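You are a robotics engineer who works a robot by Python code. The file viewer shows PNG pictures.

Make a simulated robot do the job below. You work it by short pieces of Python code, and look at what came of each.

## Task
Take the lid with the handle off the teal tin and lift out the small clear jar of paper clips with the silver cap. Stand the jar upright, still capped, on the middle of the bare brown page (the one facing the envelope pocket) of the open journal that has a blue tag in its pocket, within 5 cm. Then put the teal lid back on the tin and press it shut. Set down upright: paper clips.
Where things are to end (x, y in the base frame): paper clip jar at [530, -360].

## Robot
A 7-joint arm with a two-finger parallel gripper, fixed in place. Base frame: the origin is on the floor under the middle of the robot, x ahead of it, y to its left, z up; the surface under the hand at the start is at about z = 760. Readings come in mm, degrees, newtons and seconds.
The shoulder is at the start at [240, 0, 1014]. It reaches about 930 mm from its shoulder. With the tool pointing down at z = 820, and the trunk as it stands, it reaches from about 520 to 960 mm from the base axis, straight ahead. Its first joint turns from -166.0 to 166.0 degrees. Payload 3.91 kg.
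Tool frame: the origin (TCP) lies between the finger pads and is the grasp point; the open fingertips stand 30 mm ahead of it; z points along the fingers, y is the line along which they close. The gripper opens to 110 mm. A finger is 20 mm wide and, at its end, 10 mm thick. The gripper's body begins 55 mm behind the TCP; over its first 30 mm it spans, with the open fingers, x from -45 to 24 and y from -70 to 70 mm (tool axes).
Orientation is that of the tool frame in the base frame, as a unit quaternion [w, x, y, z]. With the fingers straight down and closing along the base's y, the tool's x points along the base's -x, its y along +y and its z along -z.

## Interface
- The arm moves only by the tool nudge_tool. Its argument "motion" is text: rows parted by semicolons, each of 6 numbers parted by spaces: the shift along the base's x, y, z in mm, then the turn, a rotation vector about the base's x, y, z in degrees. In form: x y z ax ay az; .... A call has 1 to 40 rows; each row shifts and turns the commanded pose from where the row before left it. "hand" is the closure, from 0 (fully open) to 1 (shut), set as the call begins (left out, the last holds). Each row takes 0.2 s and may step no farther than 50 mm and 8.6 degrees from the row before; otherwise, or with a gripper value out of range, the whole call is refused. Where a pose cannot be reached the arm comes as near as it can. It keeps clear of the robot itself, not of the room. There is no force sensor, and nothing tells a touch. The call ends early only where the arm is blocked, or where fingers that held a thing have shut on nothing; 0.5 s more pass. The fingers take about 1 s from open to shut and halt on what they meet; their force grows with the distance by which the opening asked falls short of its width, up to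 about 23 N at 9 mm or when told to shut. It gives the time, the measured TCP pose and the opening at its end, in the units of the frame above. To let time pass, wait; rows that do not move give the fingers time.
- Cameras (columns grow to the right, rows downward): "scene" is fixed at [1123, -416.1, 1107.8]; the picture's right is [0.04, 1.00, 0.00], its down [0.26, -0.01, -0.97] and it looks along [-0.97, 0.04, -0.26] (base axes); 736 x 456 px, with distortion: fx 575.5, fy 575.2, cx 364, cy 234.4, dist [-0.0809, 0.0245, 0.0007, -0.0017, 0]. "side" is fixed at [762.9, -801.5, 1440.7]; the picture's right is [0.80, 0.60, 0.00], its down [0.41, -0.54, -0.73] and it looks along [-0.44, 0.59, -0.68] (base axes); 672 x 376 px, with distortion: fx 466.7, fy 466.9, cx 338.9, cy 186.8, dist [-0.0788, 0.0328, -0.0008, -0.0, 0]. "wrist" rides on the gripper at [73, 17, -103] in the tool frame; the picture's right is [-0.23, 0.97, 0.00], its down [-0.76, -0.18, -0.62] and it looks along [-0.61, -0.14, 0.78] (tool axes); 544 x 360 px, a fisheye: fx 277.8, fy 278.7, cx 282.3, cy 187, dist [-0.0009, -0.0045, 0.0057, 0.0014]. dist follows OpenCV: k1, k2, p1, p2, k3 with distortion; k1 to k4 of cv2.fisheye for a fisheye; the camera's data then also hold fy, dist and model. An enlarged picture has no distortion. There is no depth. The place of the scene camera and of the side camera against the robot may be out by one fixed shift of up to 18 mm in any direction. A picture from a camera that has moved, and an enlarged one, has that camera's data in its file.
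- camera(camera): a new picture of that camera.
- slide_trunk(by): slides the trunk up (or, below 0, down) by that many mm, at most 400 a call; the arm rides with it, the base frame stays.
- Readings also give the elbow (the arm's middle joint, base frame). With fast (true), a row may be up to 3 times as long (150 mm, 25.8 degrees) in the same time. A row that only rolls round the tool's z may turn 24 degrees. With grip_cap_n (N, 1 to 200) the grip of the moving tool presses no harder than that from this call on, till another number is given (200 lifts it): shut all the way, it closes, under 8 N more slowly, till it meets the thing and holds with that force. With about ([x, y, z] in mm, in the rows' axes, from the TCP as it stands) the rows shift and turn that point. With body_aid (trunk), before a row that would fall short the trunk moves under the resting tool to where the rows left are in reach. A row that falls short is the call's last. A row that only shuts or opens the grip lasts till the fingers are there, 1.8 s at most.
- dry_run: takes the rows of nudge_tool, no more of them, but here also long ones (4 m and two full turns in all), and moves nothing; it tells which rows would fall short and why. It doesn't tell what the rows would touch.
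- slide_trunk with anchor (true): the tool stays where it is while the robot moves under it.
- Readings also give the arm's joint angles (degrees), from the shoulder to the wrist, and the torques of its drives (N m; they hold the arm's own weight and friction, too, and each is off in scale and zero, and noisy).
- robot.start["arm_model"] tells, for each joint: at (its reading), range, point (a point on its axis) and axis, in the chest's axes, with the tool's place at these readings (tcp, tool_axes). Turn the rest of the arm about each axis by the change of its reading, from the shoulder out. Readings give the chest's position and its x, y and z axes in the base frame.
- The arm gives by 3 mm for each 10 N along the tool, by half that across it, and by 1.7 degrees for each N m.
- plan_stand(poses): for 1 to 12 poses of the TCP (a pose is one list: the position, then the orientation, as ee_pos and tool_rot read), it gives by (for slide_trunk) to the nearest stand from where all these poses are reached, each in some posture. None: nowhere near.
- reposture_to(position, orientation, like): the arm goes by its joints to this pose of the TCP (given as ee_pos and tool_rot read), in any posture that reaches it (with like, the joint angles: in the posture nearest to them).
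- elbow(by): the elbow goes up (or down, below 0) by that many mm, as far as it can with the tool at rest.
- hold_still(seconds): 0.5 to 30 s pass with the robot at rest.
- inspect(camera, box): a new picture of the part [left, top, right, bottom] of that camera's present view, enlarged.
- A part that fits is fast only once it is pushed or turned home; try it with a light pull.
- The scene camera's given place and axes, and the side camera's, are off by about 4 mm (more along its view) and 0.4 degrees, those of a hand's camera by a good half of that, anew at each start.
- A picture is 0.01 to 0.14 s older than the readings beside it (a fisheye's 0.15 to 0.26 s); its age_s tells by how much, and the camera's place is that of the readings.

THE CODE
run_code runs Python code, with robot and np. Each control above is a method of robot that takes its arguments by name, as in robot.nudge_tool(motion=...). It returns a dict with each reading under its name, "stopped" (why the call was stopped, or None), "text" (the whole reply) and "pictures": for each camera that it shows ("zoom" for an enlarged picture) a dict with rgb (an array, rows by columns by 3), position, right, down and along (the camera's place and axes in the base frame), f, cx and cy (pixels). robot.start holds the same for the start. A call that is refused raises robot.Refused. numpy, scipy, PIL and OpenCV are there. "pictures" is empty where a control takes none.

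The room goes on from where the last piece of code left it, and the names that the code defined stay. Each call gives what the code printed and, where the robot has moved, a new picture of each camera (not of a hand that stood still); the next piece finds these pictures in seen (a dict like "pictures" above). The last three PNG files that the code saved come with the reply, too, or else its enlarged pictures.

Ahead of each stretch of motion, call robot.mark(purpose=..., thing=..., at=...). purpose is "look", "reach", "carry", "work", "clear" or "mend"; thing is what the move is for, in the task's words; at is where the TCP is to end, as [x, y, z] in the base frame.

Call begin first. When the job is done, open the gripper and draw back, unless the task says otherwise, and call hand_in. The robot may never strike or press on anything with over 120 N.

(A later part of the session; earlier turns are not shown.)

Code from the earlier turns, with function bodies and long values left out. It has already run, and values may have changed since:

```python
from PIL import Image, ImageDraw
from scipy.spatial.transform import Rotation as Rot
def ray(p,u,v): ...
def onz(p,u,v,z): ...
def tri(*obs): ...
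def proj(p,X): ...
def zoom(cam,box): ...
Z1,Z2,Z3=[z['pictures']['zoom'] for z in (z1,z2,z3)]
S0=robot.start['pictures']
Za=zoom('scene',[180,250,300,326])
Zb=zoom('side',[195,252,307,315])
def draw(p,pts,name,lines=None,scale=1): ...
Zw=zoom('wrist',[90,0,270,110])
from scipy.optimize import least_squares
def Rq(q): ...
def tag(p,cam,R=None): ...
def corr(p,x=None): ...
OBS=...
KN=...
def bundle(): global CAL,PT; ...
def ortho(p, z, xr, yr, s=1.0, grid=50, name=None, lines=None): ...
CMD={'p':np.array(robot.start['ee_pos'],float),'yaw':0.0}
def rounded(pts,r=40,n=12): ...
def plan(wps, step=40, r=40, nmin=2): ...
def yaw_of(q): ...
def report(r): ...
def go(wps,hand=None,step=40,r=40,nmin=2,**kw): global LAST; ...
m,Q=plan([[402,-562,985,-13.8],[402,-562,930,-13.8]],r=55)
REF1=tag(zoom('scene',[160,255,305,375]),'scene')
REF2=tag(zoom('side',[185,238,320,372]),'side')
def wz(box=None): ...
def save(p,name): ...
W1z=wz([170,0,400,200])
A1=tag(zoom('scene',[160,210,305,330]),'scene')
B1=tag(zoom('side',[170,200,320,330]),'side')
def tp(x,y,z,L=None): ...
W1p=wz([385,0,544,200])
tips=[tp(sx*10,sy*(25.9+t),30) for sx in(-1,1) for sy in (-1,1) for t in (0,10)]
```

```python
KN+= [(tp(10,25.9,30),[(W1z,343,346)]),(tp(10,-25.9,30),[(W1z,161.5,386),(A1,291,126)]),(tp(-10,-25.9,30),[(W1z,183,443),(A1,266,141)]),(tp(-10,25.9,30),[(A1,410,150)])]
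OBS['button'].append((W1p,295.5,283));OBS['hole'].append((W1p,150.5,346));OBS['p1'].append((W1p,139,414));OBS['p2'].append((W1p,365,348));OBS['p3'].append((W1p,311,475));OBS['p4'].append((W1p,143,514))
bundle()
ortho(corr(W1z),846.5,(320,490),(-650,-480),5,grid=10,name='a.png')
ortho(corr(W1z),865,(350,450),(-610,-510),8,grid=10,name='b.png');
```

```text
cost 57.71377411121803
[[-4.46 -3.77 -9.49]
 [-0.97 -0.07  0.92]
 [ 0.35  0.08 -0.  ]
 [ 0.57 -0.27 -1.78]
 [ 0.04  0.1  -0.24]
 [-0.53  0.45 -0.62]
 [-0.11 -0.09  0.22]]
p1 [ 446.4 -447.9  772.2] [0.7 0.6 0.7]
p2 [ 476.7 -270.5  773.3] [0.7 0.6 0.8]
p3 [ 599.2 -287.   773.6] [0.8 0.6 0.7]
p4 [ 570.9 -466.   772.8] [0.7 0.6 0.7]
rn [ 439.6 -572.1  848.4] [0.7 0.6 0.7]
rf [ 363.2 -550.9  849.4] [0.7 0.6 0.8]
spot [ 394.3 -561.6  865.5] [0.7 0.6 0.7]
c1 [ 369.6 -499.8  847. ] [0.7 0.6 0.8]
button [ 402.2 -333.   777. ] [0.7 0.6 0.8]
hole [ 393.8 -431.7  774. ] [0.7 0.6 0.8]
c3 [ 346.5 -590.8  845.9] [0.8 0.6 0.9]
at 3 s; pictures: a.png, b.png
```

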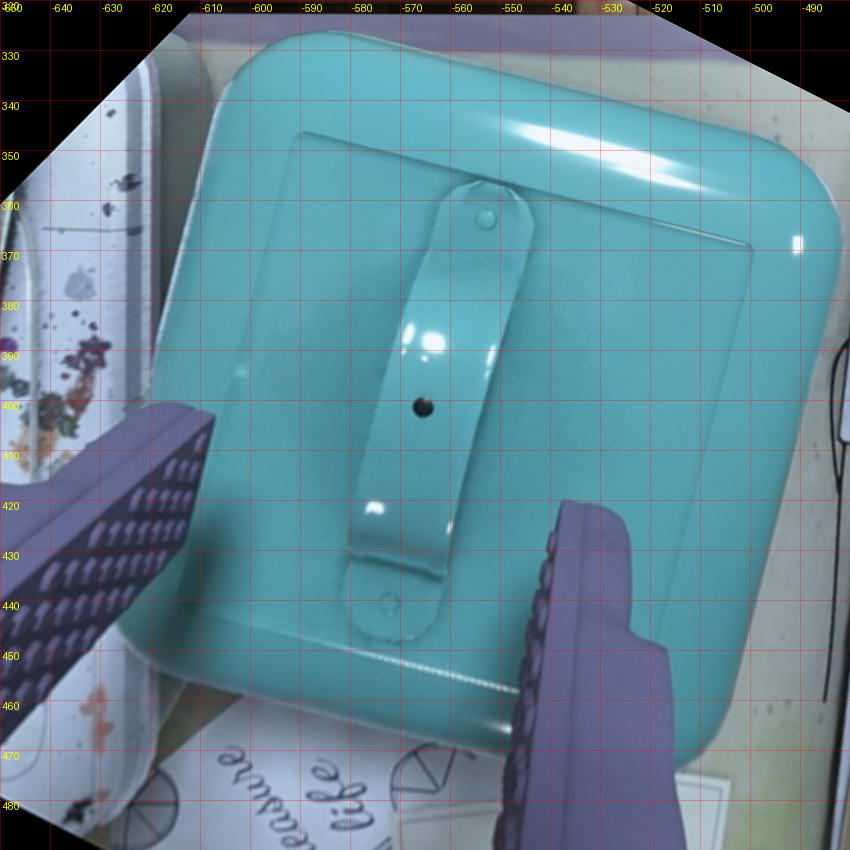

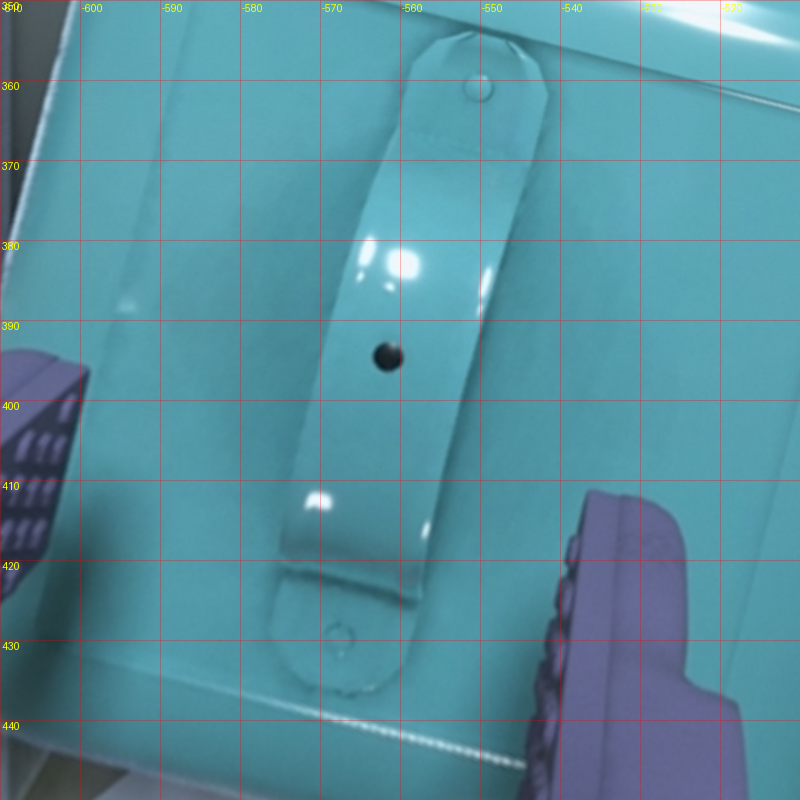

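```python
robot.mark(purpose='reach',thing='handle of the teal lid',at=[402.5,-562.3,879])
r=go([[403,-561.9,879,-14.3]],step=22)
r=robot.nudge_tool(motion='0 0 0 0 0 0',hand=1.0); LAST=r; report(r)
G0=dict(r); GCMD=dict(CMD)
W2z=wz([150,0,420,230]); A2=tag(zoom('scene',[160,255,305,375]),'scene'); B2=tag(zoom('side',[185,238,320,372]),'side')
save(W2z,'a.png');save(A2,'b.png');save(B2,'c.png')
```

```text
t 4.7 stopped None pos [403.6, -563.4, 878.3] yaw -14.0 tilt [ 0.11 -0.01] open 49.8 
  q [32.5, 99.7, 90.9, 81.9, -99.8, -90.5, -100.3] 
  tq [1.02, 26.16, -7.34, -2.36, 0.05, 0.28, 0.04] elbow [518.7, -221.6, 1075.2] chest [140.2, -0.6, 1014.3]
t 6.1 stopped None pos [403.5, -563.6, 877.9] yaw -14.0 tilt [ 0.11 -0.01] open 17.7 
  q [32.6, 99.7, 90.9, 81.8, -99.8, -90.5, -100.3] 
  tq [1.41, 28.52, -7.71, -2.32, 0.0, 0.25, 0.05] elbow [518.7, -221.6, 1075.2] chest [140.3, -0.7, 1014.3]
at 6 s; pictures: scene, wrist, side, a.png, b.png, c.png
```

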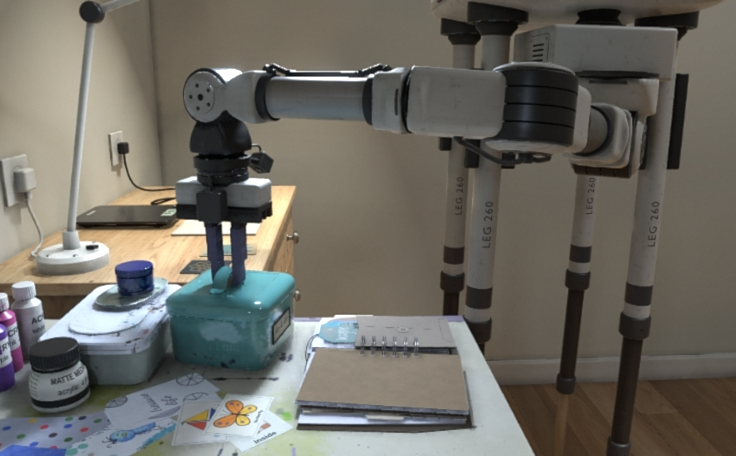

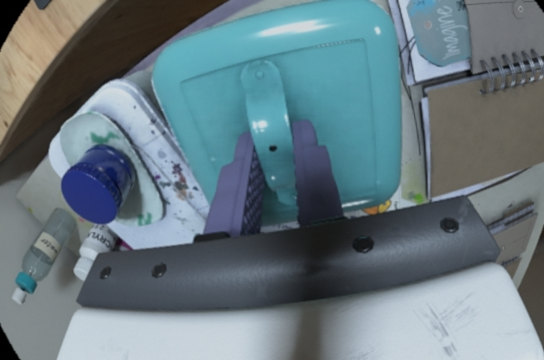

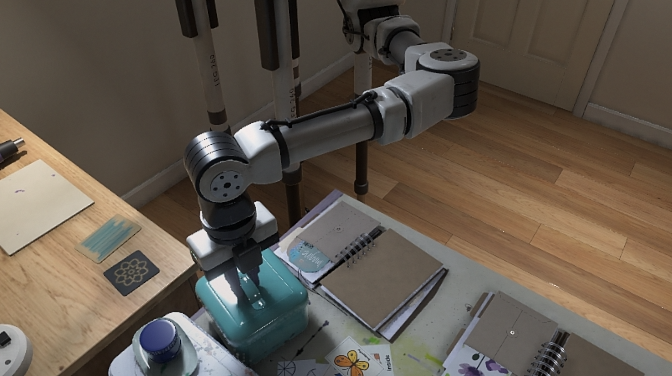

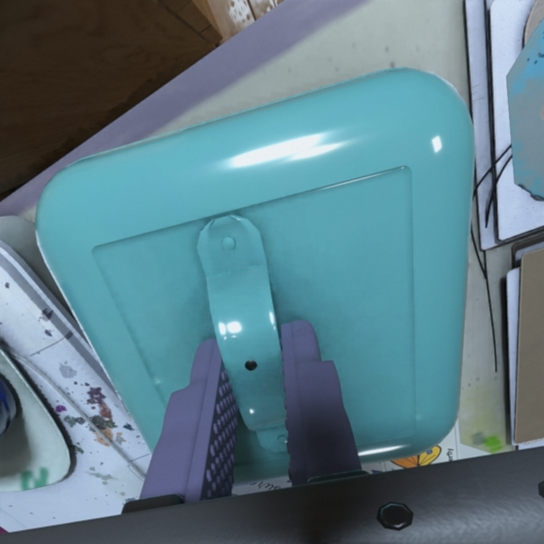

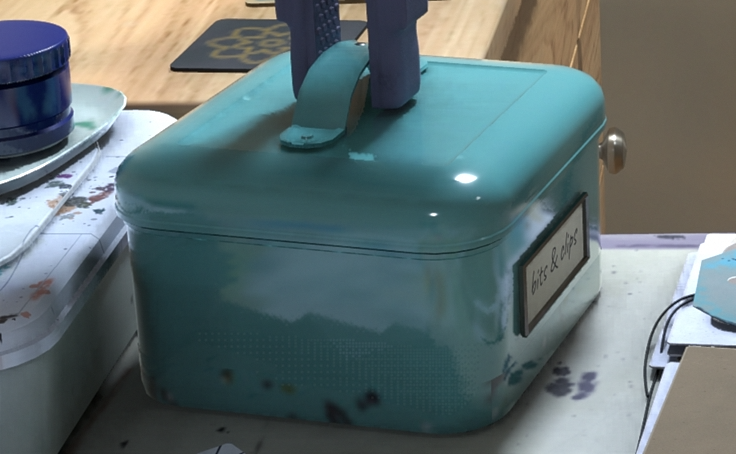

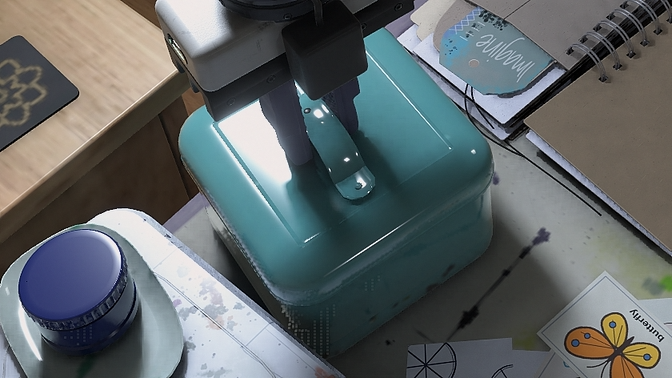

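```python
robot.mark(purpose='work',thing='teal lid: pull it off the tin',at=[403,-561.9,907])
r=go([[403,-561.9,907,-14.3]],step=8)
W3z=wz([150,0,420,230]); A3=tag(zoom('scene',[160,255,305,375]),'scene'); B3=tag(zoom('side',[185,238,320,372]),'side')
save(W3z,'a.png');save(A3,'b.png');save(B3,'c.png')
```

```text
t 7.6 stopped None pos [403.7, -561.4, 906.7] yaw -14.0 tilt [0. 0.] open 17.7 
  q [32.6, 102.1, 89.5, 80.9, -102.0, -92.4, -99.8] 
  tq [0.8, 28.67, -8.2, -3.18, -0.06, 0.05, 0.1] elbow [517.1, -219.7, 1088.3] chest [140.3, -0.7, 1014.3]
at 8 s; pictures: scene, wrist, side, a.png, b.png, c.png
```

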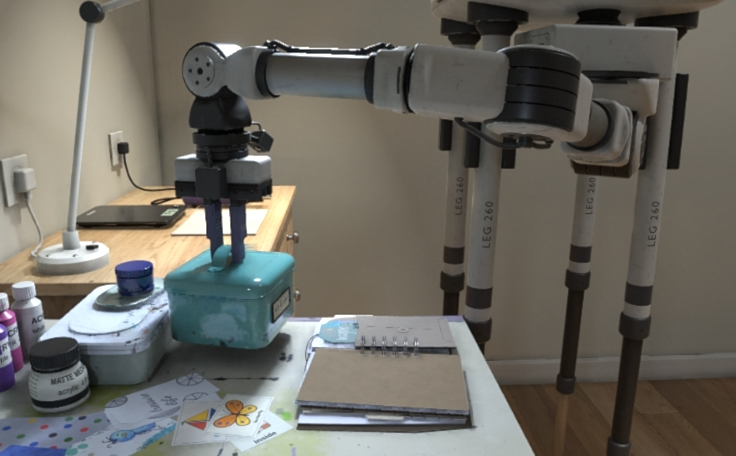

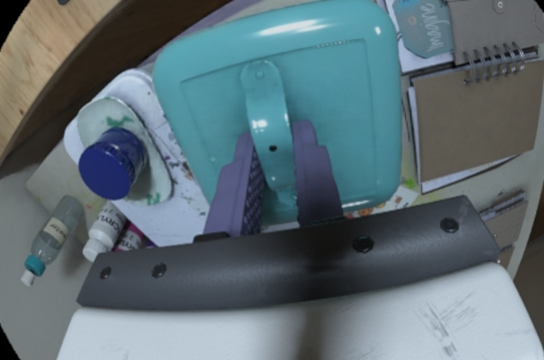

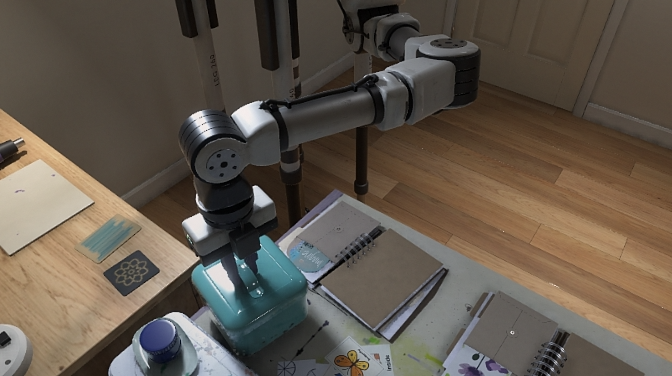

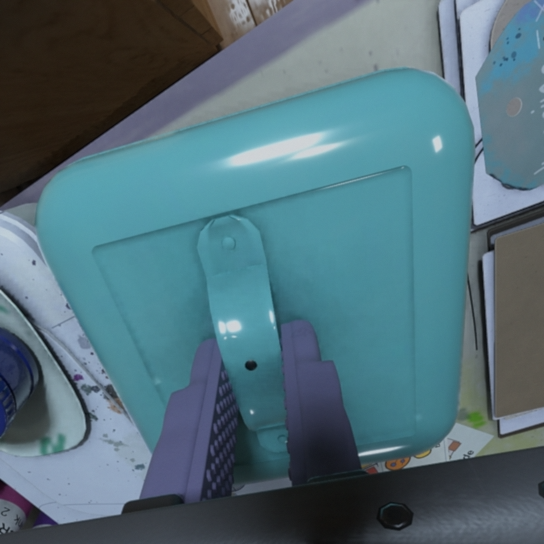

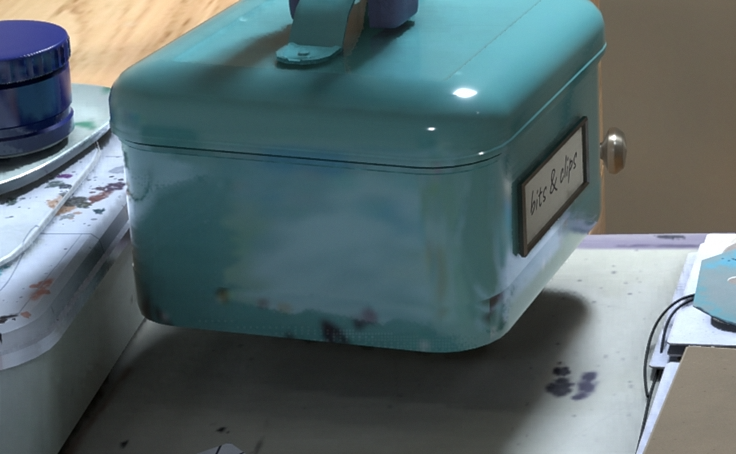

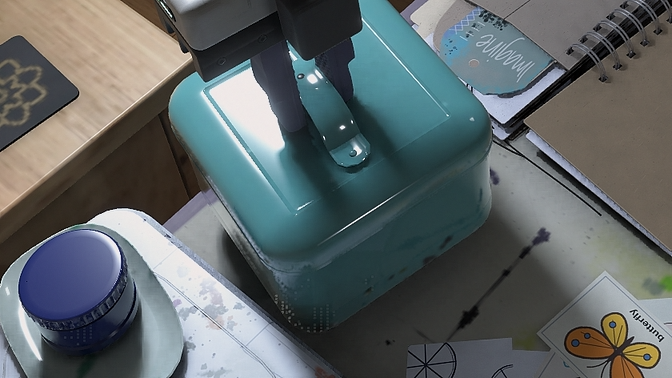

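```python
def rrect(c,yaw,a,b,rad,z,n=8):
    pts=[]
    for k,(sx,sy) in enumerate([(1,1),(-1,1),(-1,-1),(1,-1)]):
        for t in np.linspace(0,np.pi/2,n)+k*np.pi/2:
            pts.append([sx*(a-rad)+rad*np.cos(t),sy*(b-rad)+rad*np.sin(t),0])
    pts.append(pts[0])
    return Rot.from_euler('z',yaw,degrees=True).apply(pts)+[c[0],c[1],z]
c=(404,-557)
Ls=[rrect(c,-14.2,67,66,20,826),rrect(c,-14.2,64,63,20,760),rrect(c,-14.2,48,47,1,846.5)]
draw(corr(REF1),None,'a.png',Ls,scale=2);draw(corr(REF2),None,'b.png',Ls,scale=2)
Zs=tag(zoom('scene',[100,240,340,400]),'scene'); save(Zs,'c.png')
print(robot.start['arm_model'].keys())
```

```text
dict_keys(['at', 'range', 'point', 'axis', 'slides', 'tcp', 'tool_axes'])
at 8 s; pictures: a.png, b.png, c.png
```

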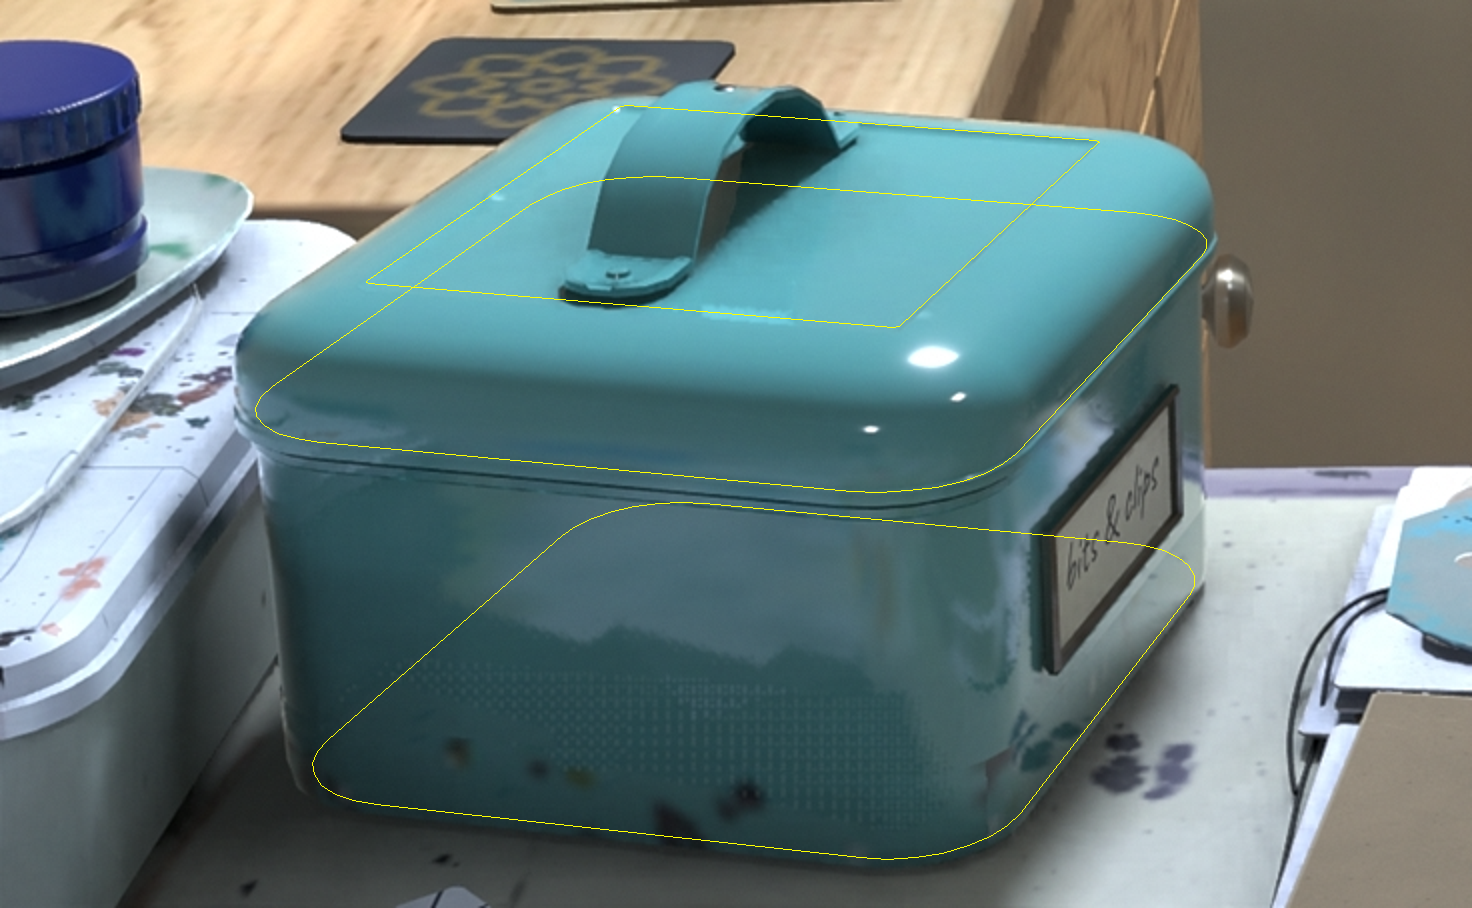

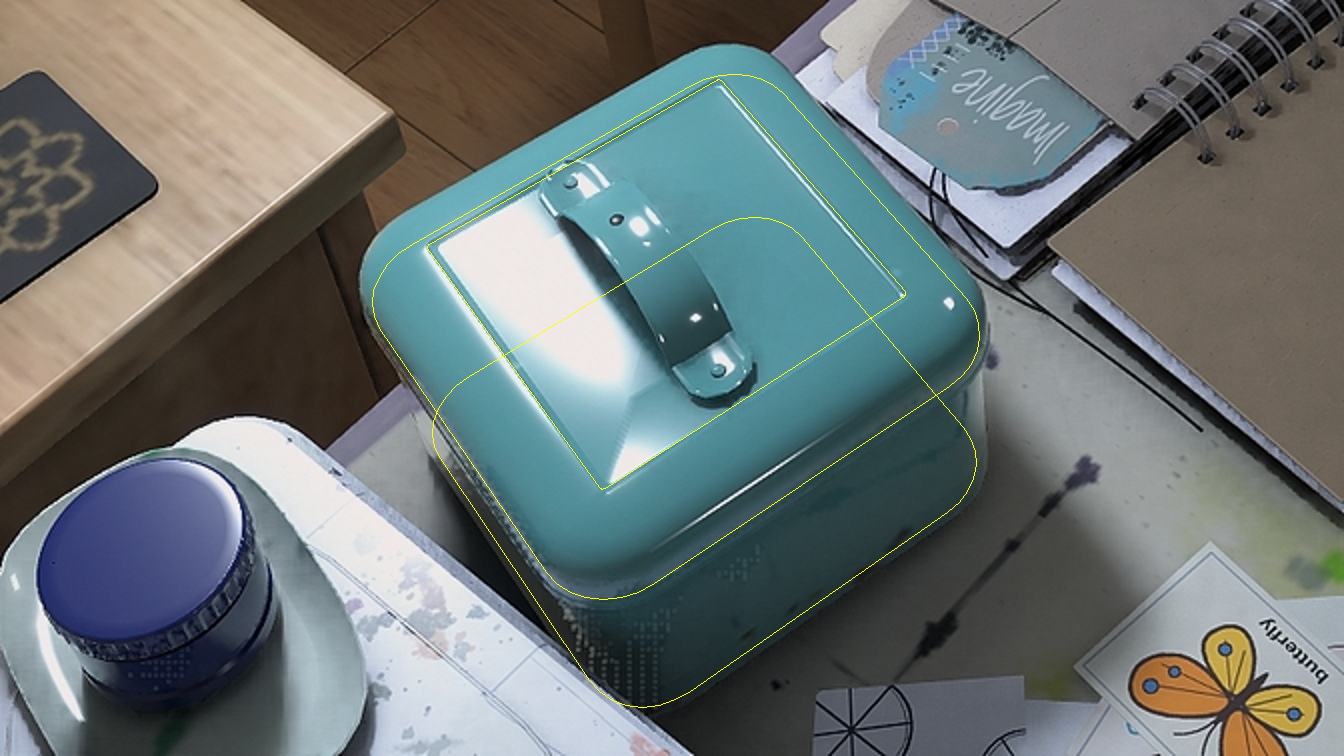

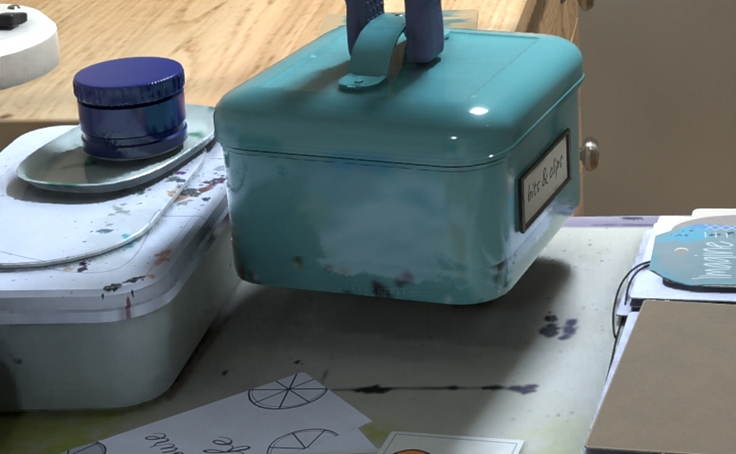

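```python
U=np.array([np.cos(np.radians(-14.2)),np.sin(np.radians(-14.2)),0]); V=np.array([-U[1],U[0],0]); EZ=np.array([0,0,1.])
CMD['T']=Rot.identity()   # tilt on top of yaw
def rows_to(poses):
    p,T=CMD['p'].copy(),CMD['T']; out=[]
    for q,S in poses:
        d=np.round(np.array(q)-p,2); a=np.round(np.degrees((S*T.inv()).as_rotvec()),3)
        out.append('%.2f %.2f %.2f %.3f %.3f %.3f'%(*d,*a)); p=p+d; T=Rot.from_rotvec(np.radians(a))*T
    return '; '.join(out),p,T
def gop(poses,**kw):
    global LAST
    m,p,T=rows_to(poses)
    LAST=robot.nudge_tool(motion=m,**kw); CMD['p']=p; CMD['T']=T; report(LAST); print('cmd',p.round(1),np.degrees(T.as_rotvec()).round(2))
    if LAST['stopped']: print(LAST['text'])
    return LAST
P0=np.array([403,-561.9,878.3]); SE=np.array([404.5,-557,825.])
def lidpose(dz,th,shift=np.zeros(3),ax=None):
    T=Rot.from_rotvec(np.radians(th)*(U if ax is None else ax))
    return (SE+EZ*dz+shift+T.apply(P0-SE),T)
def look3():
    global Wn,An,Bn
    Wn=wz([150,0,420,230]); An=tag(zoom('scene',[160,255,305,375]),'scene'); Bn=tag(zoom('side',[185,238,320,372]),'side')
    save(Wn,'a.png');save(An,'b.png');save(Bn,'c.png')
robot.mark(purpose='work',thing='teal lid: rock it loose, as the tin came up with it',at=list(lidpose(4,6)[0].round(1)))
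r=gop([lidpose(23,0),lidpose(15,0.5),lidpose(9,1.5),lidpose(6,2.5),lidpose(4.5,3.5),lidpose(4,4.5),lidpose(4,5.3),lidpose(4,6)])
look3()
```

```text
t 9.5 stopped None pos [400.7, -566.4, 883.8] yaw -14.1 tilt [1.61 5.57] open 17.7 
  q [37.0, 100.4, 92.3, 75.6, -101.4, -96.0, -98.4] 
  tq [-0.47, 28.73, -7.13, -2.47, 0.11, 0.03, 0.07] elbow [500.9, -239.3, 1075.2] chest [140.1, -0.5, 1014.5]
cmd [ 401.6 -567.3  881.5] [ 5.82 -1.47 -0.  ]
at 10 s; pictures: scene, wrist, side, a.png, b.png, c.png
```

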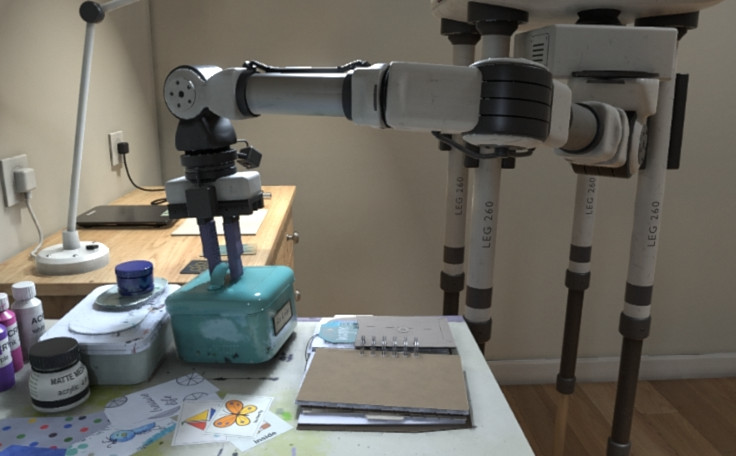

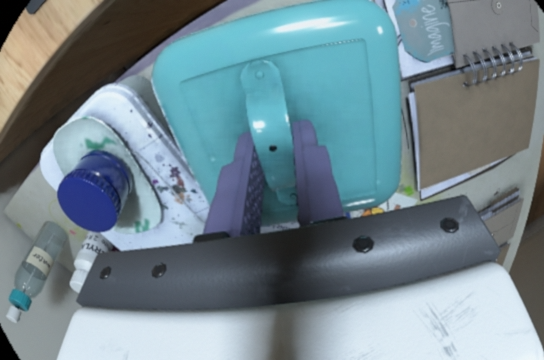

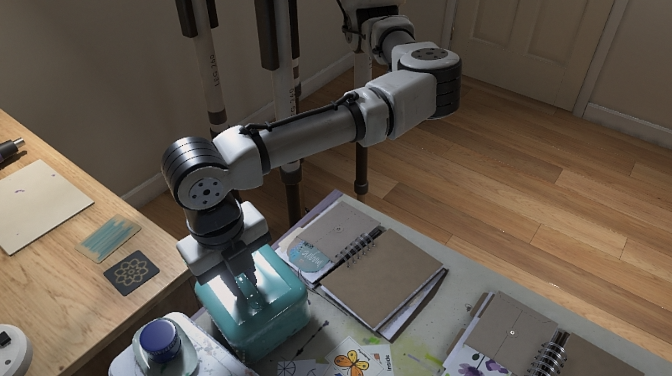

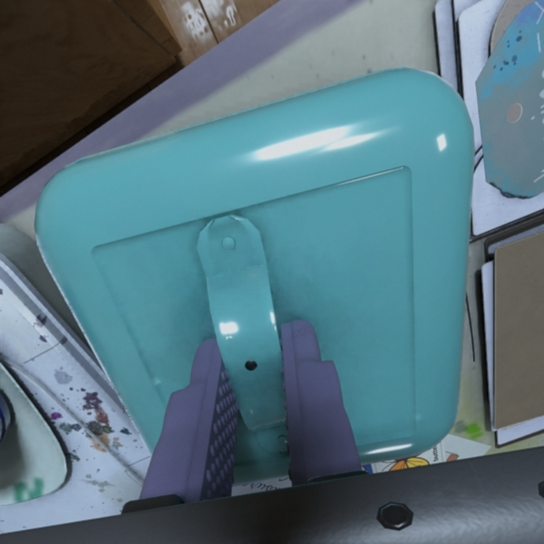

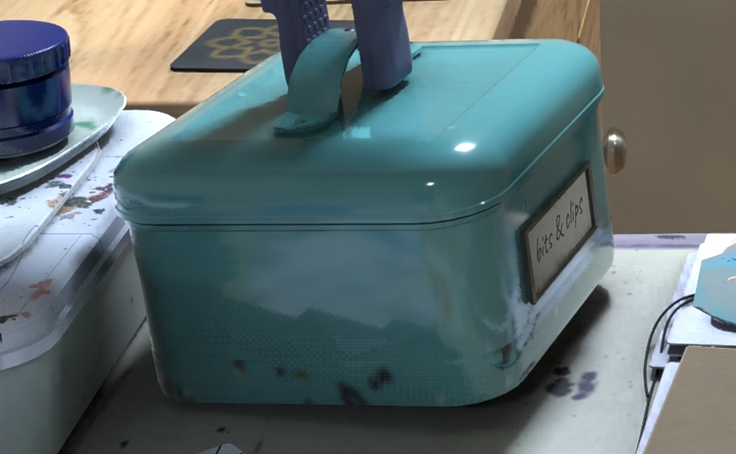

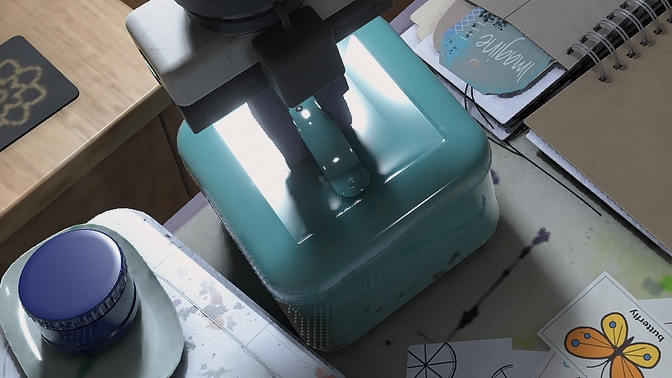

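```python
robot.mark(purpose='work',thing='teal lid: rock it loose',at=list(lidpose(3.3,8,6*V)[0].round(1)))
r=gop([lidpose(3.6,6.6,1*V),lidpose(3.3,7.2,2.5*V),lidpose(3.3,7.7,4.5*V),lidpose(3.3,8,6*V)])
look3()
```

```text
t 10.6 stopped None pos [403.2, -565.3, 882.2] yaw -14.2 tilt [1.97 7.48] open 17.7 
  q [37.6, 100.5, 92.7, 74.7, -101.8, -97.8, -98.1] 
  tq [1.46, 27.99, -6.75, -1.84, -0.18, 0.23, 0.07] elbow [499.4, -241.3, 1078.0] chest [140.1, -0.4, 1014.4]
cmd [ 402.7 -563.2  880.4] [ 7.76 -1.96 -0.  ]
at 11 s; pictures: scene, wrist, side, a.png, b.png, c.png
```

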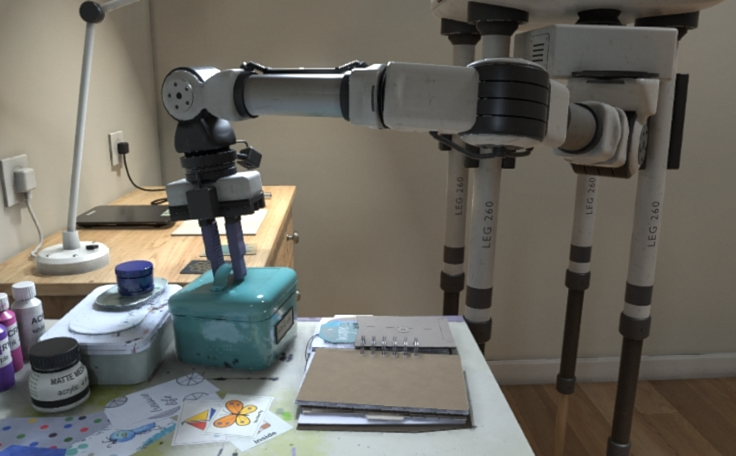

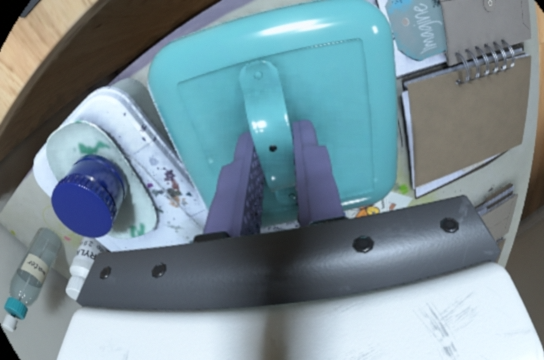

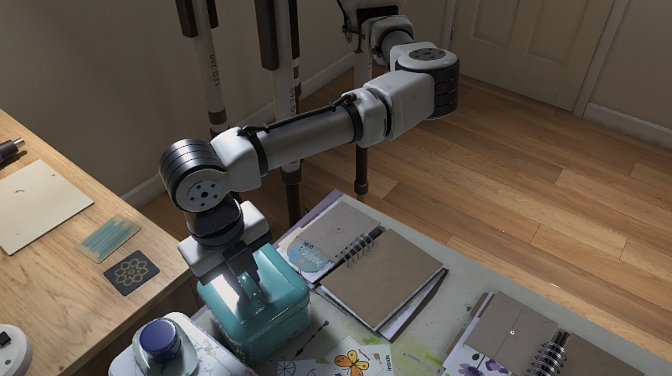

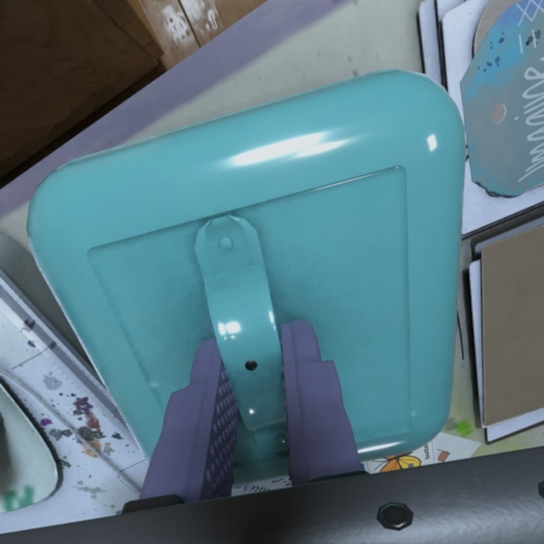

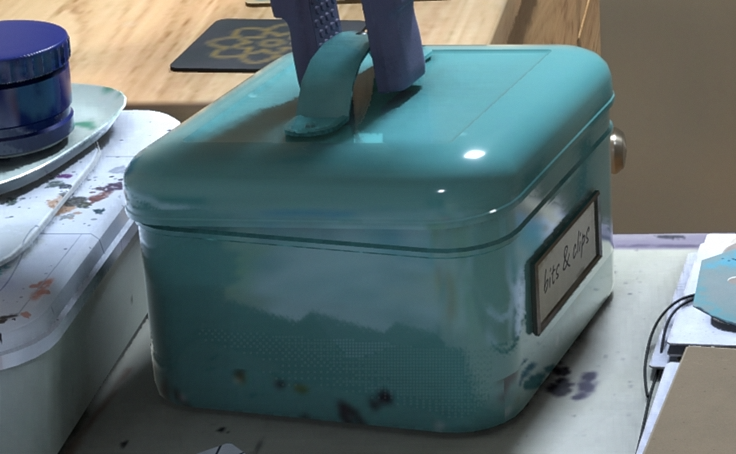

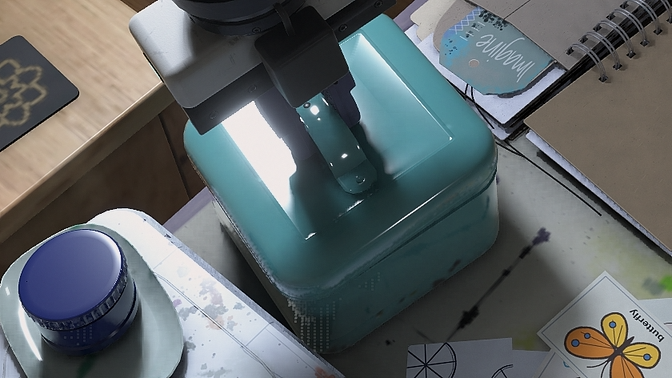

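```python
robot.mark(purpose='carry',thing='teal lid: lift it off the tin',at=list(lidpose(42,2,4*V)[0].round(1)))
r=gop([lidpose(6,8,6*V),lidpose(10,7.5,5.5*V),lidpose(16,6.5,5*V),lidpose(25,5,4.5*V),lidpose(35,3.2,4*V),lidpose(42,2,4*V)])
look3(); An=tag(zoom('scene',[140,220,325,380]),'scene'); save(An,'b.png')
```

```text
t 13.0 stopped None pos [405.0, -560.5, 921.1] yaw -14.4 tilt [0.46 1.79] open 17.7 
  q [33.7, 103.0, 88.9, 78.9, -102.8, -95.4, -99.0] 
  tq [0.74, 27.33, -7.39, -2.44, 0.01, 0.28, 0.07] elbow [510.3, -225.2, 1094.4] chest [140.3, -0.6, 1014.6]
cmd [ 403.5 -559.8  920.1] [ 1.94 -0.49  0.  ]
at 13 s; pictures: scene, wrist, side, a.png, c.png, b.png
```

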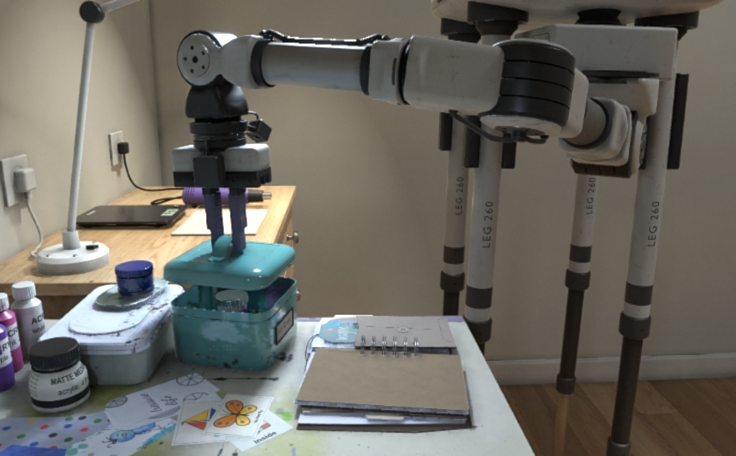

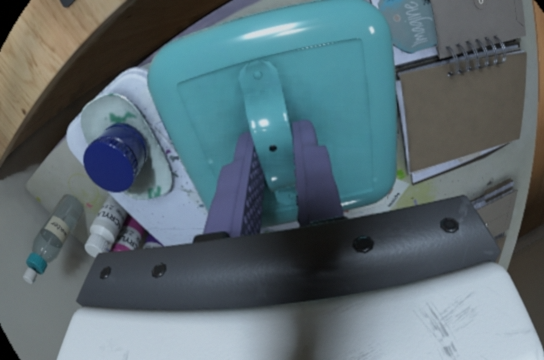

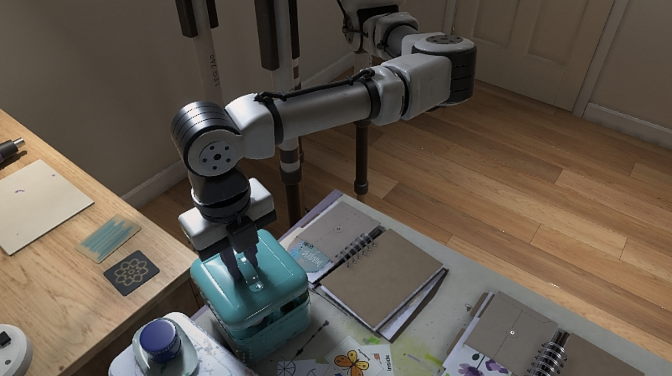

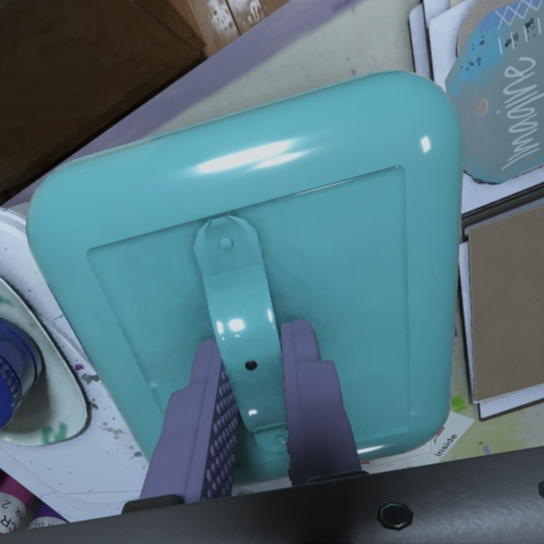

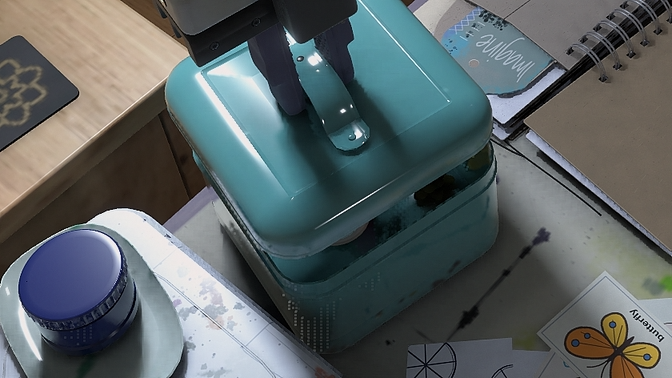

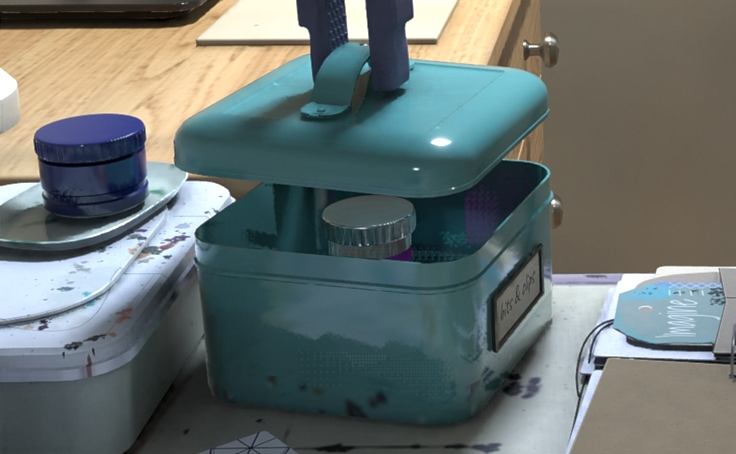

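```python
print('card corner',tri((corr(Zw),143,299),(corr(Z3),311,343),(corr(REF2),604.5,271)))
print('blot',tri((corr(Zw),89,218),(corr(Z3),261,315),(corr(Z1),497,431)))
cw=corr(W2z)
LF={'c1':onz(cw,411,167,846.5),'c3':onz(cw,92,247,846.5),'rf':onz(cw,228,243,849),'spot':onz(cw,251,365.5,865.5),'c2':onz(cw,415,438,846.5)}
print({k:v.round(1) for k,v in LF.items()})
def lidfit(obs,x0=None):
    def res(x):
        R=Rot.from_rotvec(np.radians(x[3:])); r=[]
        for k,p,u,v in obs:
            X=SE+x[:3]+R.apply(LF[k]-SE); o,d=ray(corr(p),u,v); r+=list(np.cross(d,X-o))
        return r
    s=least_squares(res,np.zeros(6) if x0 is None else x0); return s.x.round(2),round(s.cost,3)
print(lidfit([('c1',Wn,404,166),('c3',Wn,87,249),('rf',Wn,225,243),('spot',Wn,251,365.5),('c2',Wn,408,436)]))
Zt=tag(zoom('scene',[20,330,330,456]),'scene')
draw(corr(Zt),None,'a.png',[rrect((580,-565),-14.2,69,69,20,760)],scale=2)
print('matte jar base',onz(corr(S0['scene']),60,413,760),onz(corr(S0['scene']),90,395,760))
```

```text
card corner (array([ 542.9, -493.2,  760.5]), [0.0, 0.2, 0.2])
blot (array([ 499.8, -496.5,  758.9]), [0.2, 0.3, 0.5])
{'c1': array([ 370.7, -499.4,  846.5]), 'c3': array([ 346.6, -591.4,  846.5]), 'rf': array([ 364.2, -553.6,  849. ]), 'spot': array([ 395.8, -562.6,  865.5]), 'c2': array([ 467.6, -524.4,  846.5])}
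(array([ 1.34,  1.45, 41.05, -2.25, -0.29, -0.78]), np.float64(0.185))
matte jar base [ 573.3725052  -718.46367044  760.        ] [ 536.2033134  -701.25195737  760.        ]
at 13 s; pictures: a.png
```

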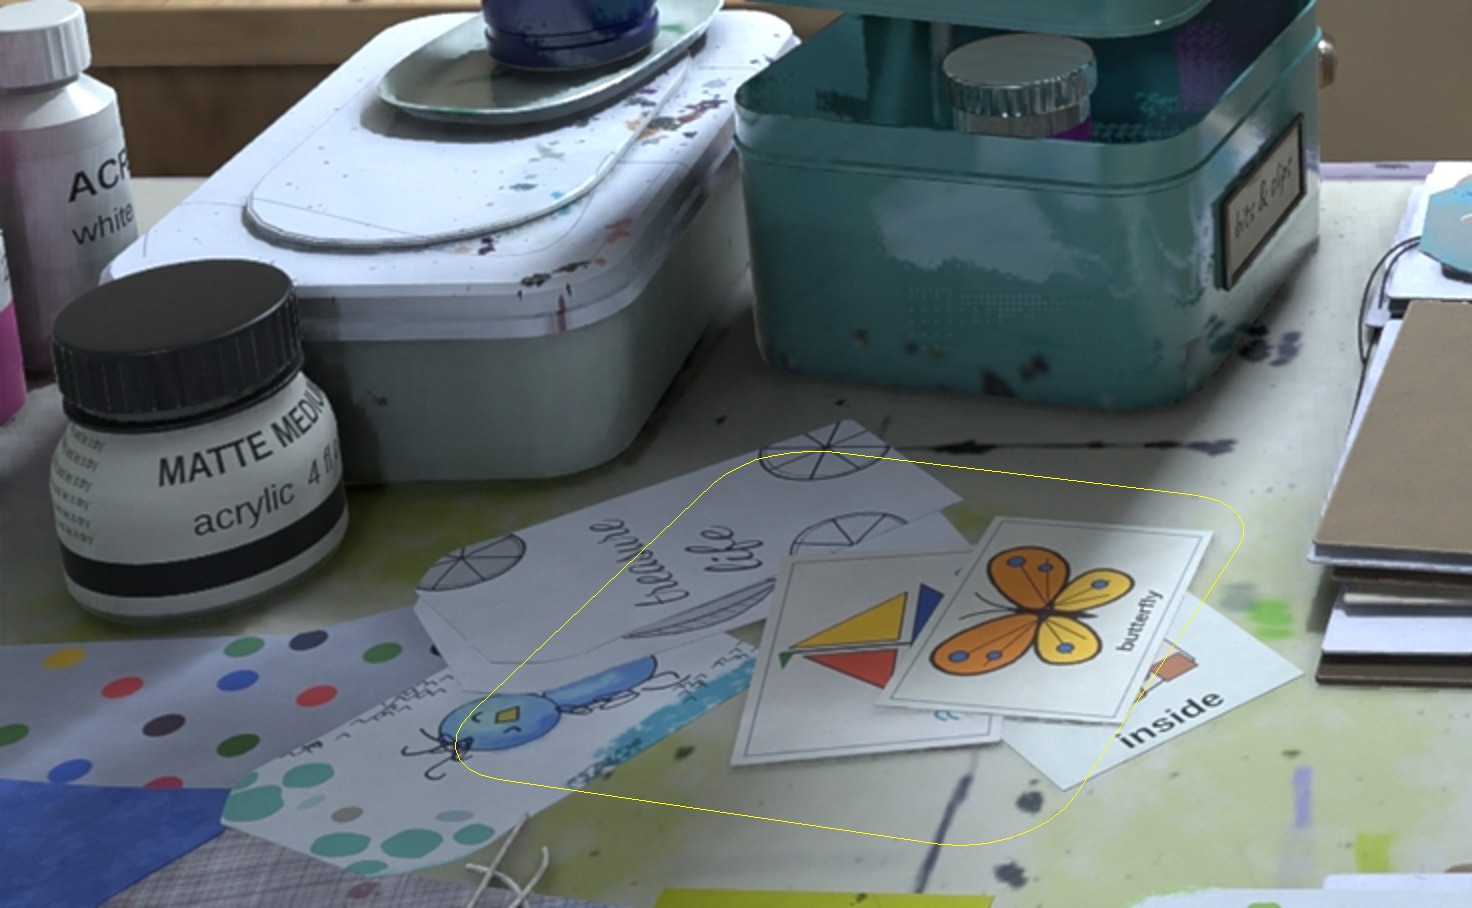

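```python
def gopath(pts,T1=None,step=40,r=40,frac=0.75,tail=None,**kw):
    m,Q=plan([list(p)+[CMD['yaw']] for p in pts],step,r)
    Q=Q[:,:3]; s=np.concatenate([[0],np.cumsum(np.linalg.norm(np.diff(Q,axis=0),axis=1))]); s/=s[-1]
    T0=CMD['T']; T1=T0 if T1 is None else T1; rv=(T1*T0.inv()).as_rotvec()
    poses=[(Q[i],Rot.from_rotvec(rv*min(1,s[i]/frac))*T0) for i in range(1,len(Q))]
    for t in tail or []: poses.append((np.array(t,float),T1))
    return gop(poses,**kw)
T4=Rot.from_rotvec(np.radians(4*U+0.4*V))
robot.mark(purpose='carry',thing='teal lid: set it down in front of the tin',at=[580,-570,815])
r=gopath([[580,-570,922],[580,-570,819]],T4,step=35,r=55,tail=[[580,-570,816],[580,-570,815]])
Wn=wz([150,0,420,230]); An=tag(zoom('scene',[60,310,310,456]),'scene'); Bn=tag(zoom('side',[185,238,320,372]),'side')
save(Wn,'a.png');save(An,'b.png');save(Bn,'c.png')
```

```text
t 15.7 stopped None pos [580.2, -570.6, 813.6] yaw -14.4 tilt [0.39 3.99] open 17.7 
  q [33.6, 93.8, 96.3, 53.0, -96.0, -91.2, -71.9] 
  tq [1.19, 31.63, -6.28, -1.5, -0.03, 0.12, 0.06] elbow [518.0, -229.2, 1032.5] chest [139.7, -0.5, 1011.4]
cmd [ 580. -570.  815.] [ 3.98 -0.59  0.  ]
at 16 s; pictures: scene, wrist, side, a.png, b.png, c.png
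```

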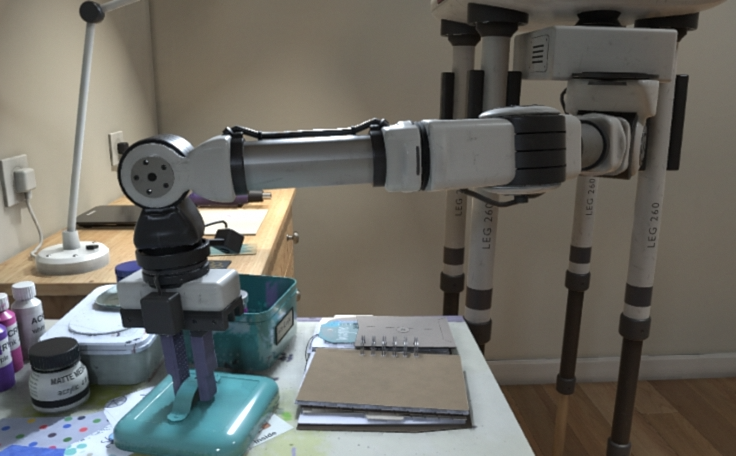

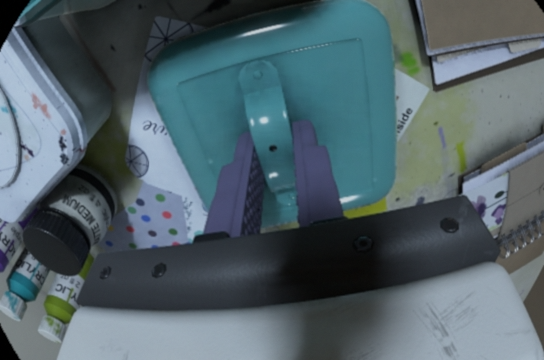

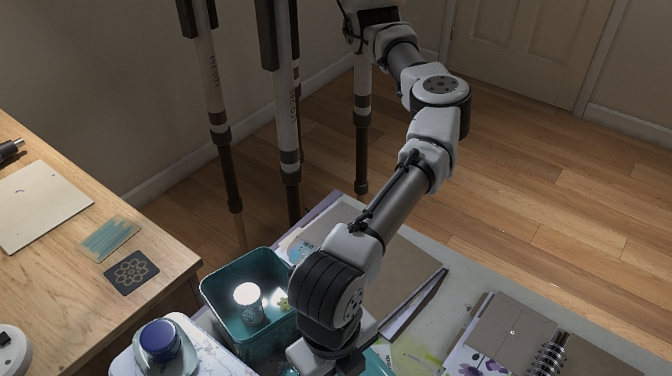

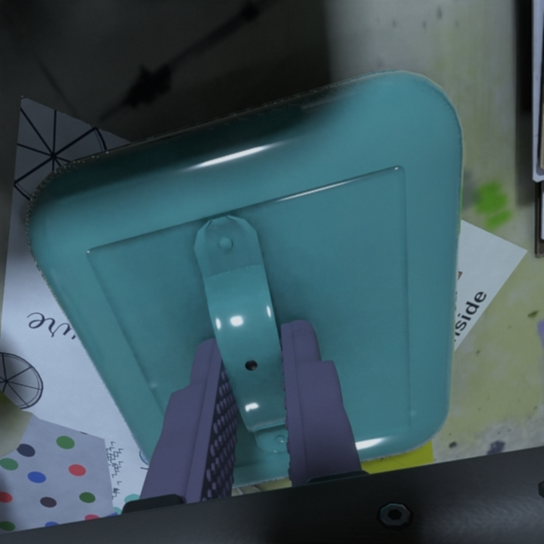

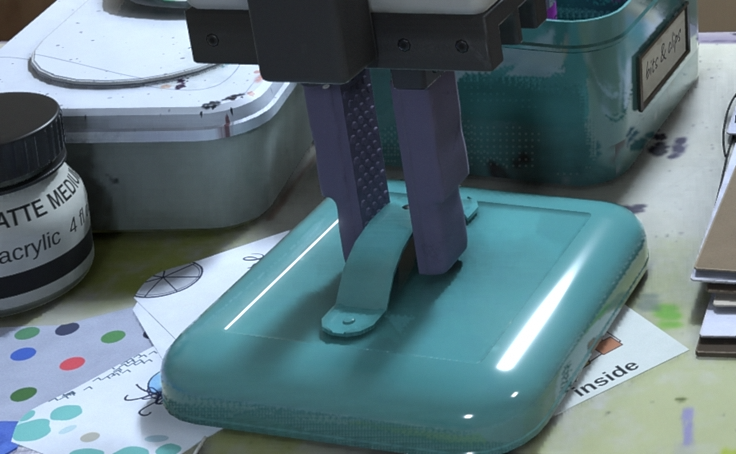

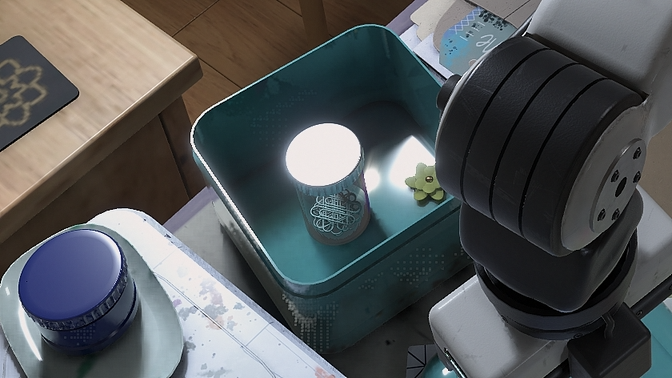

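```python
B4=Bn
J,e=tri((corr(B4),324,154),(corr(Zt),510,29.5)); print(J,e)
def circ(c,rad,z,n=40):
    t=np.linspace(0,2*np.pi,n); return np.stack([c[0]+rad*np.cos(t),c[1]+rad*np.sin(t),np.full(n,z)],1)
Bj=tag(zoom('side',[195,245,307,345]),'side')
draw(corr(Bj),None,'a.png',[circ(J,19.5,J[2]),circ(J,18.5,762)],scale=2)
draw(corr(Zt),None,'b.png',[circ(J,19.5,J[2]),circ(J,19.5,J[2]-10)],scale=2)
print(lidfit([('c1',Wn,404,166),('c3',Wn,87,249),('rf',Wn,225,243),('spot',Wn,251,365.5),('c2',Wn,408,436)]))
```

```text
[ 398.2 -561.1  827.5] [0.3, 0.3]
(array([177.98,  -6.82, -63.85,  -0.14,  -0.35,  -0.82]), np.float64(0.186))
at 16 s; pictures: a.png, b.png
```

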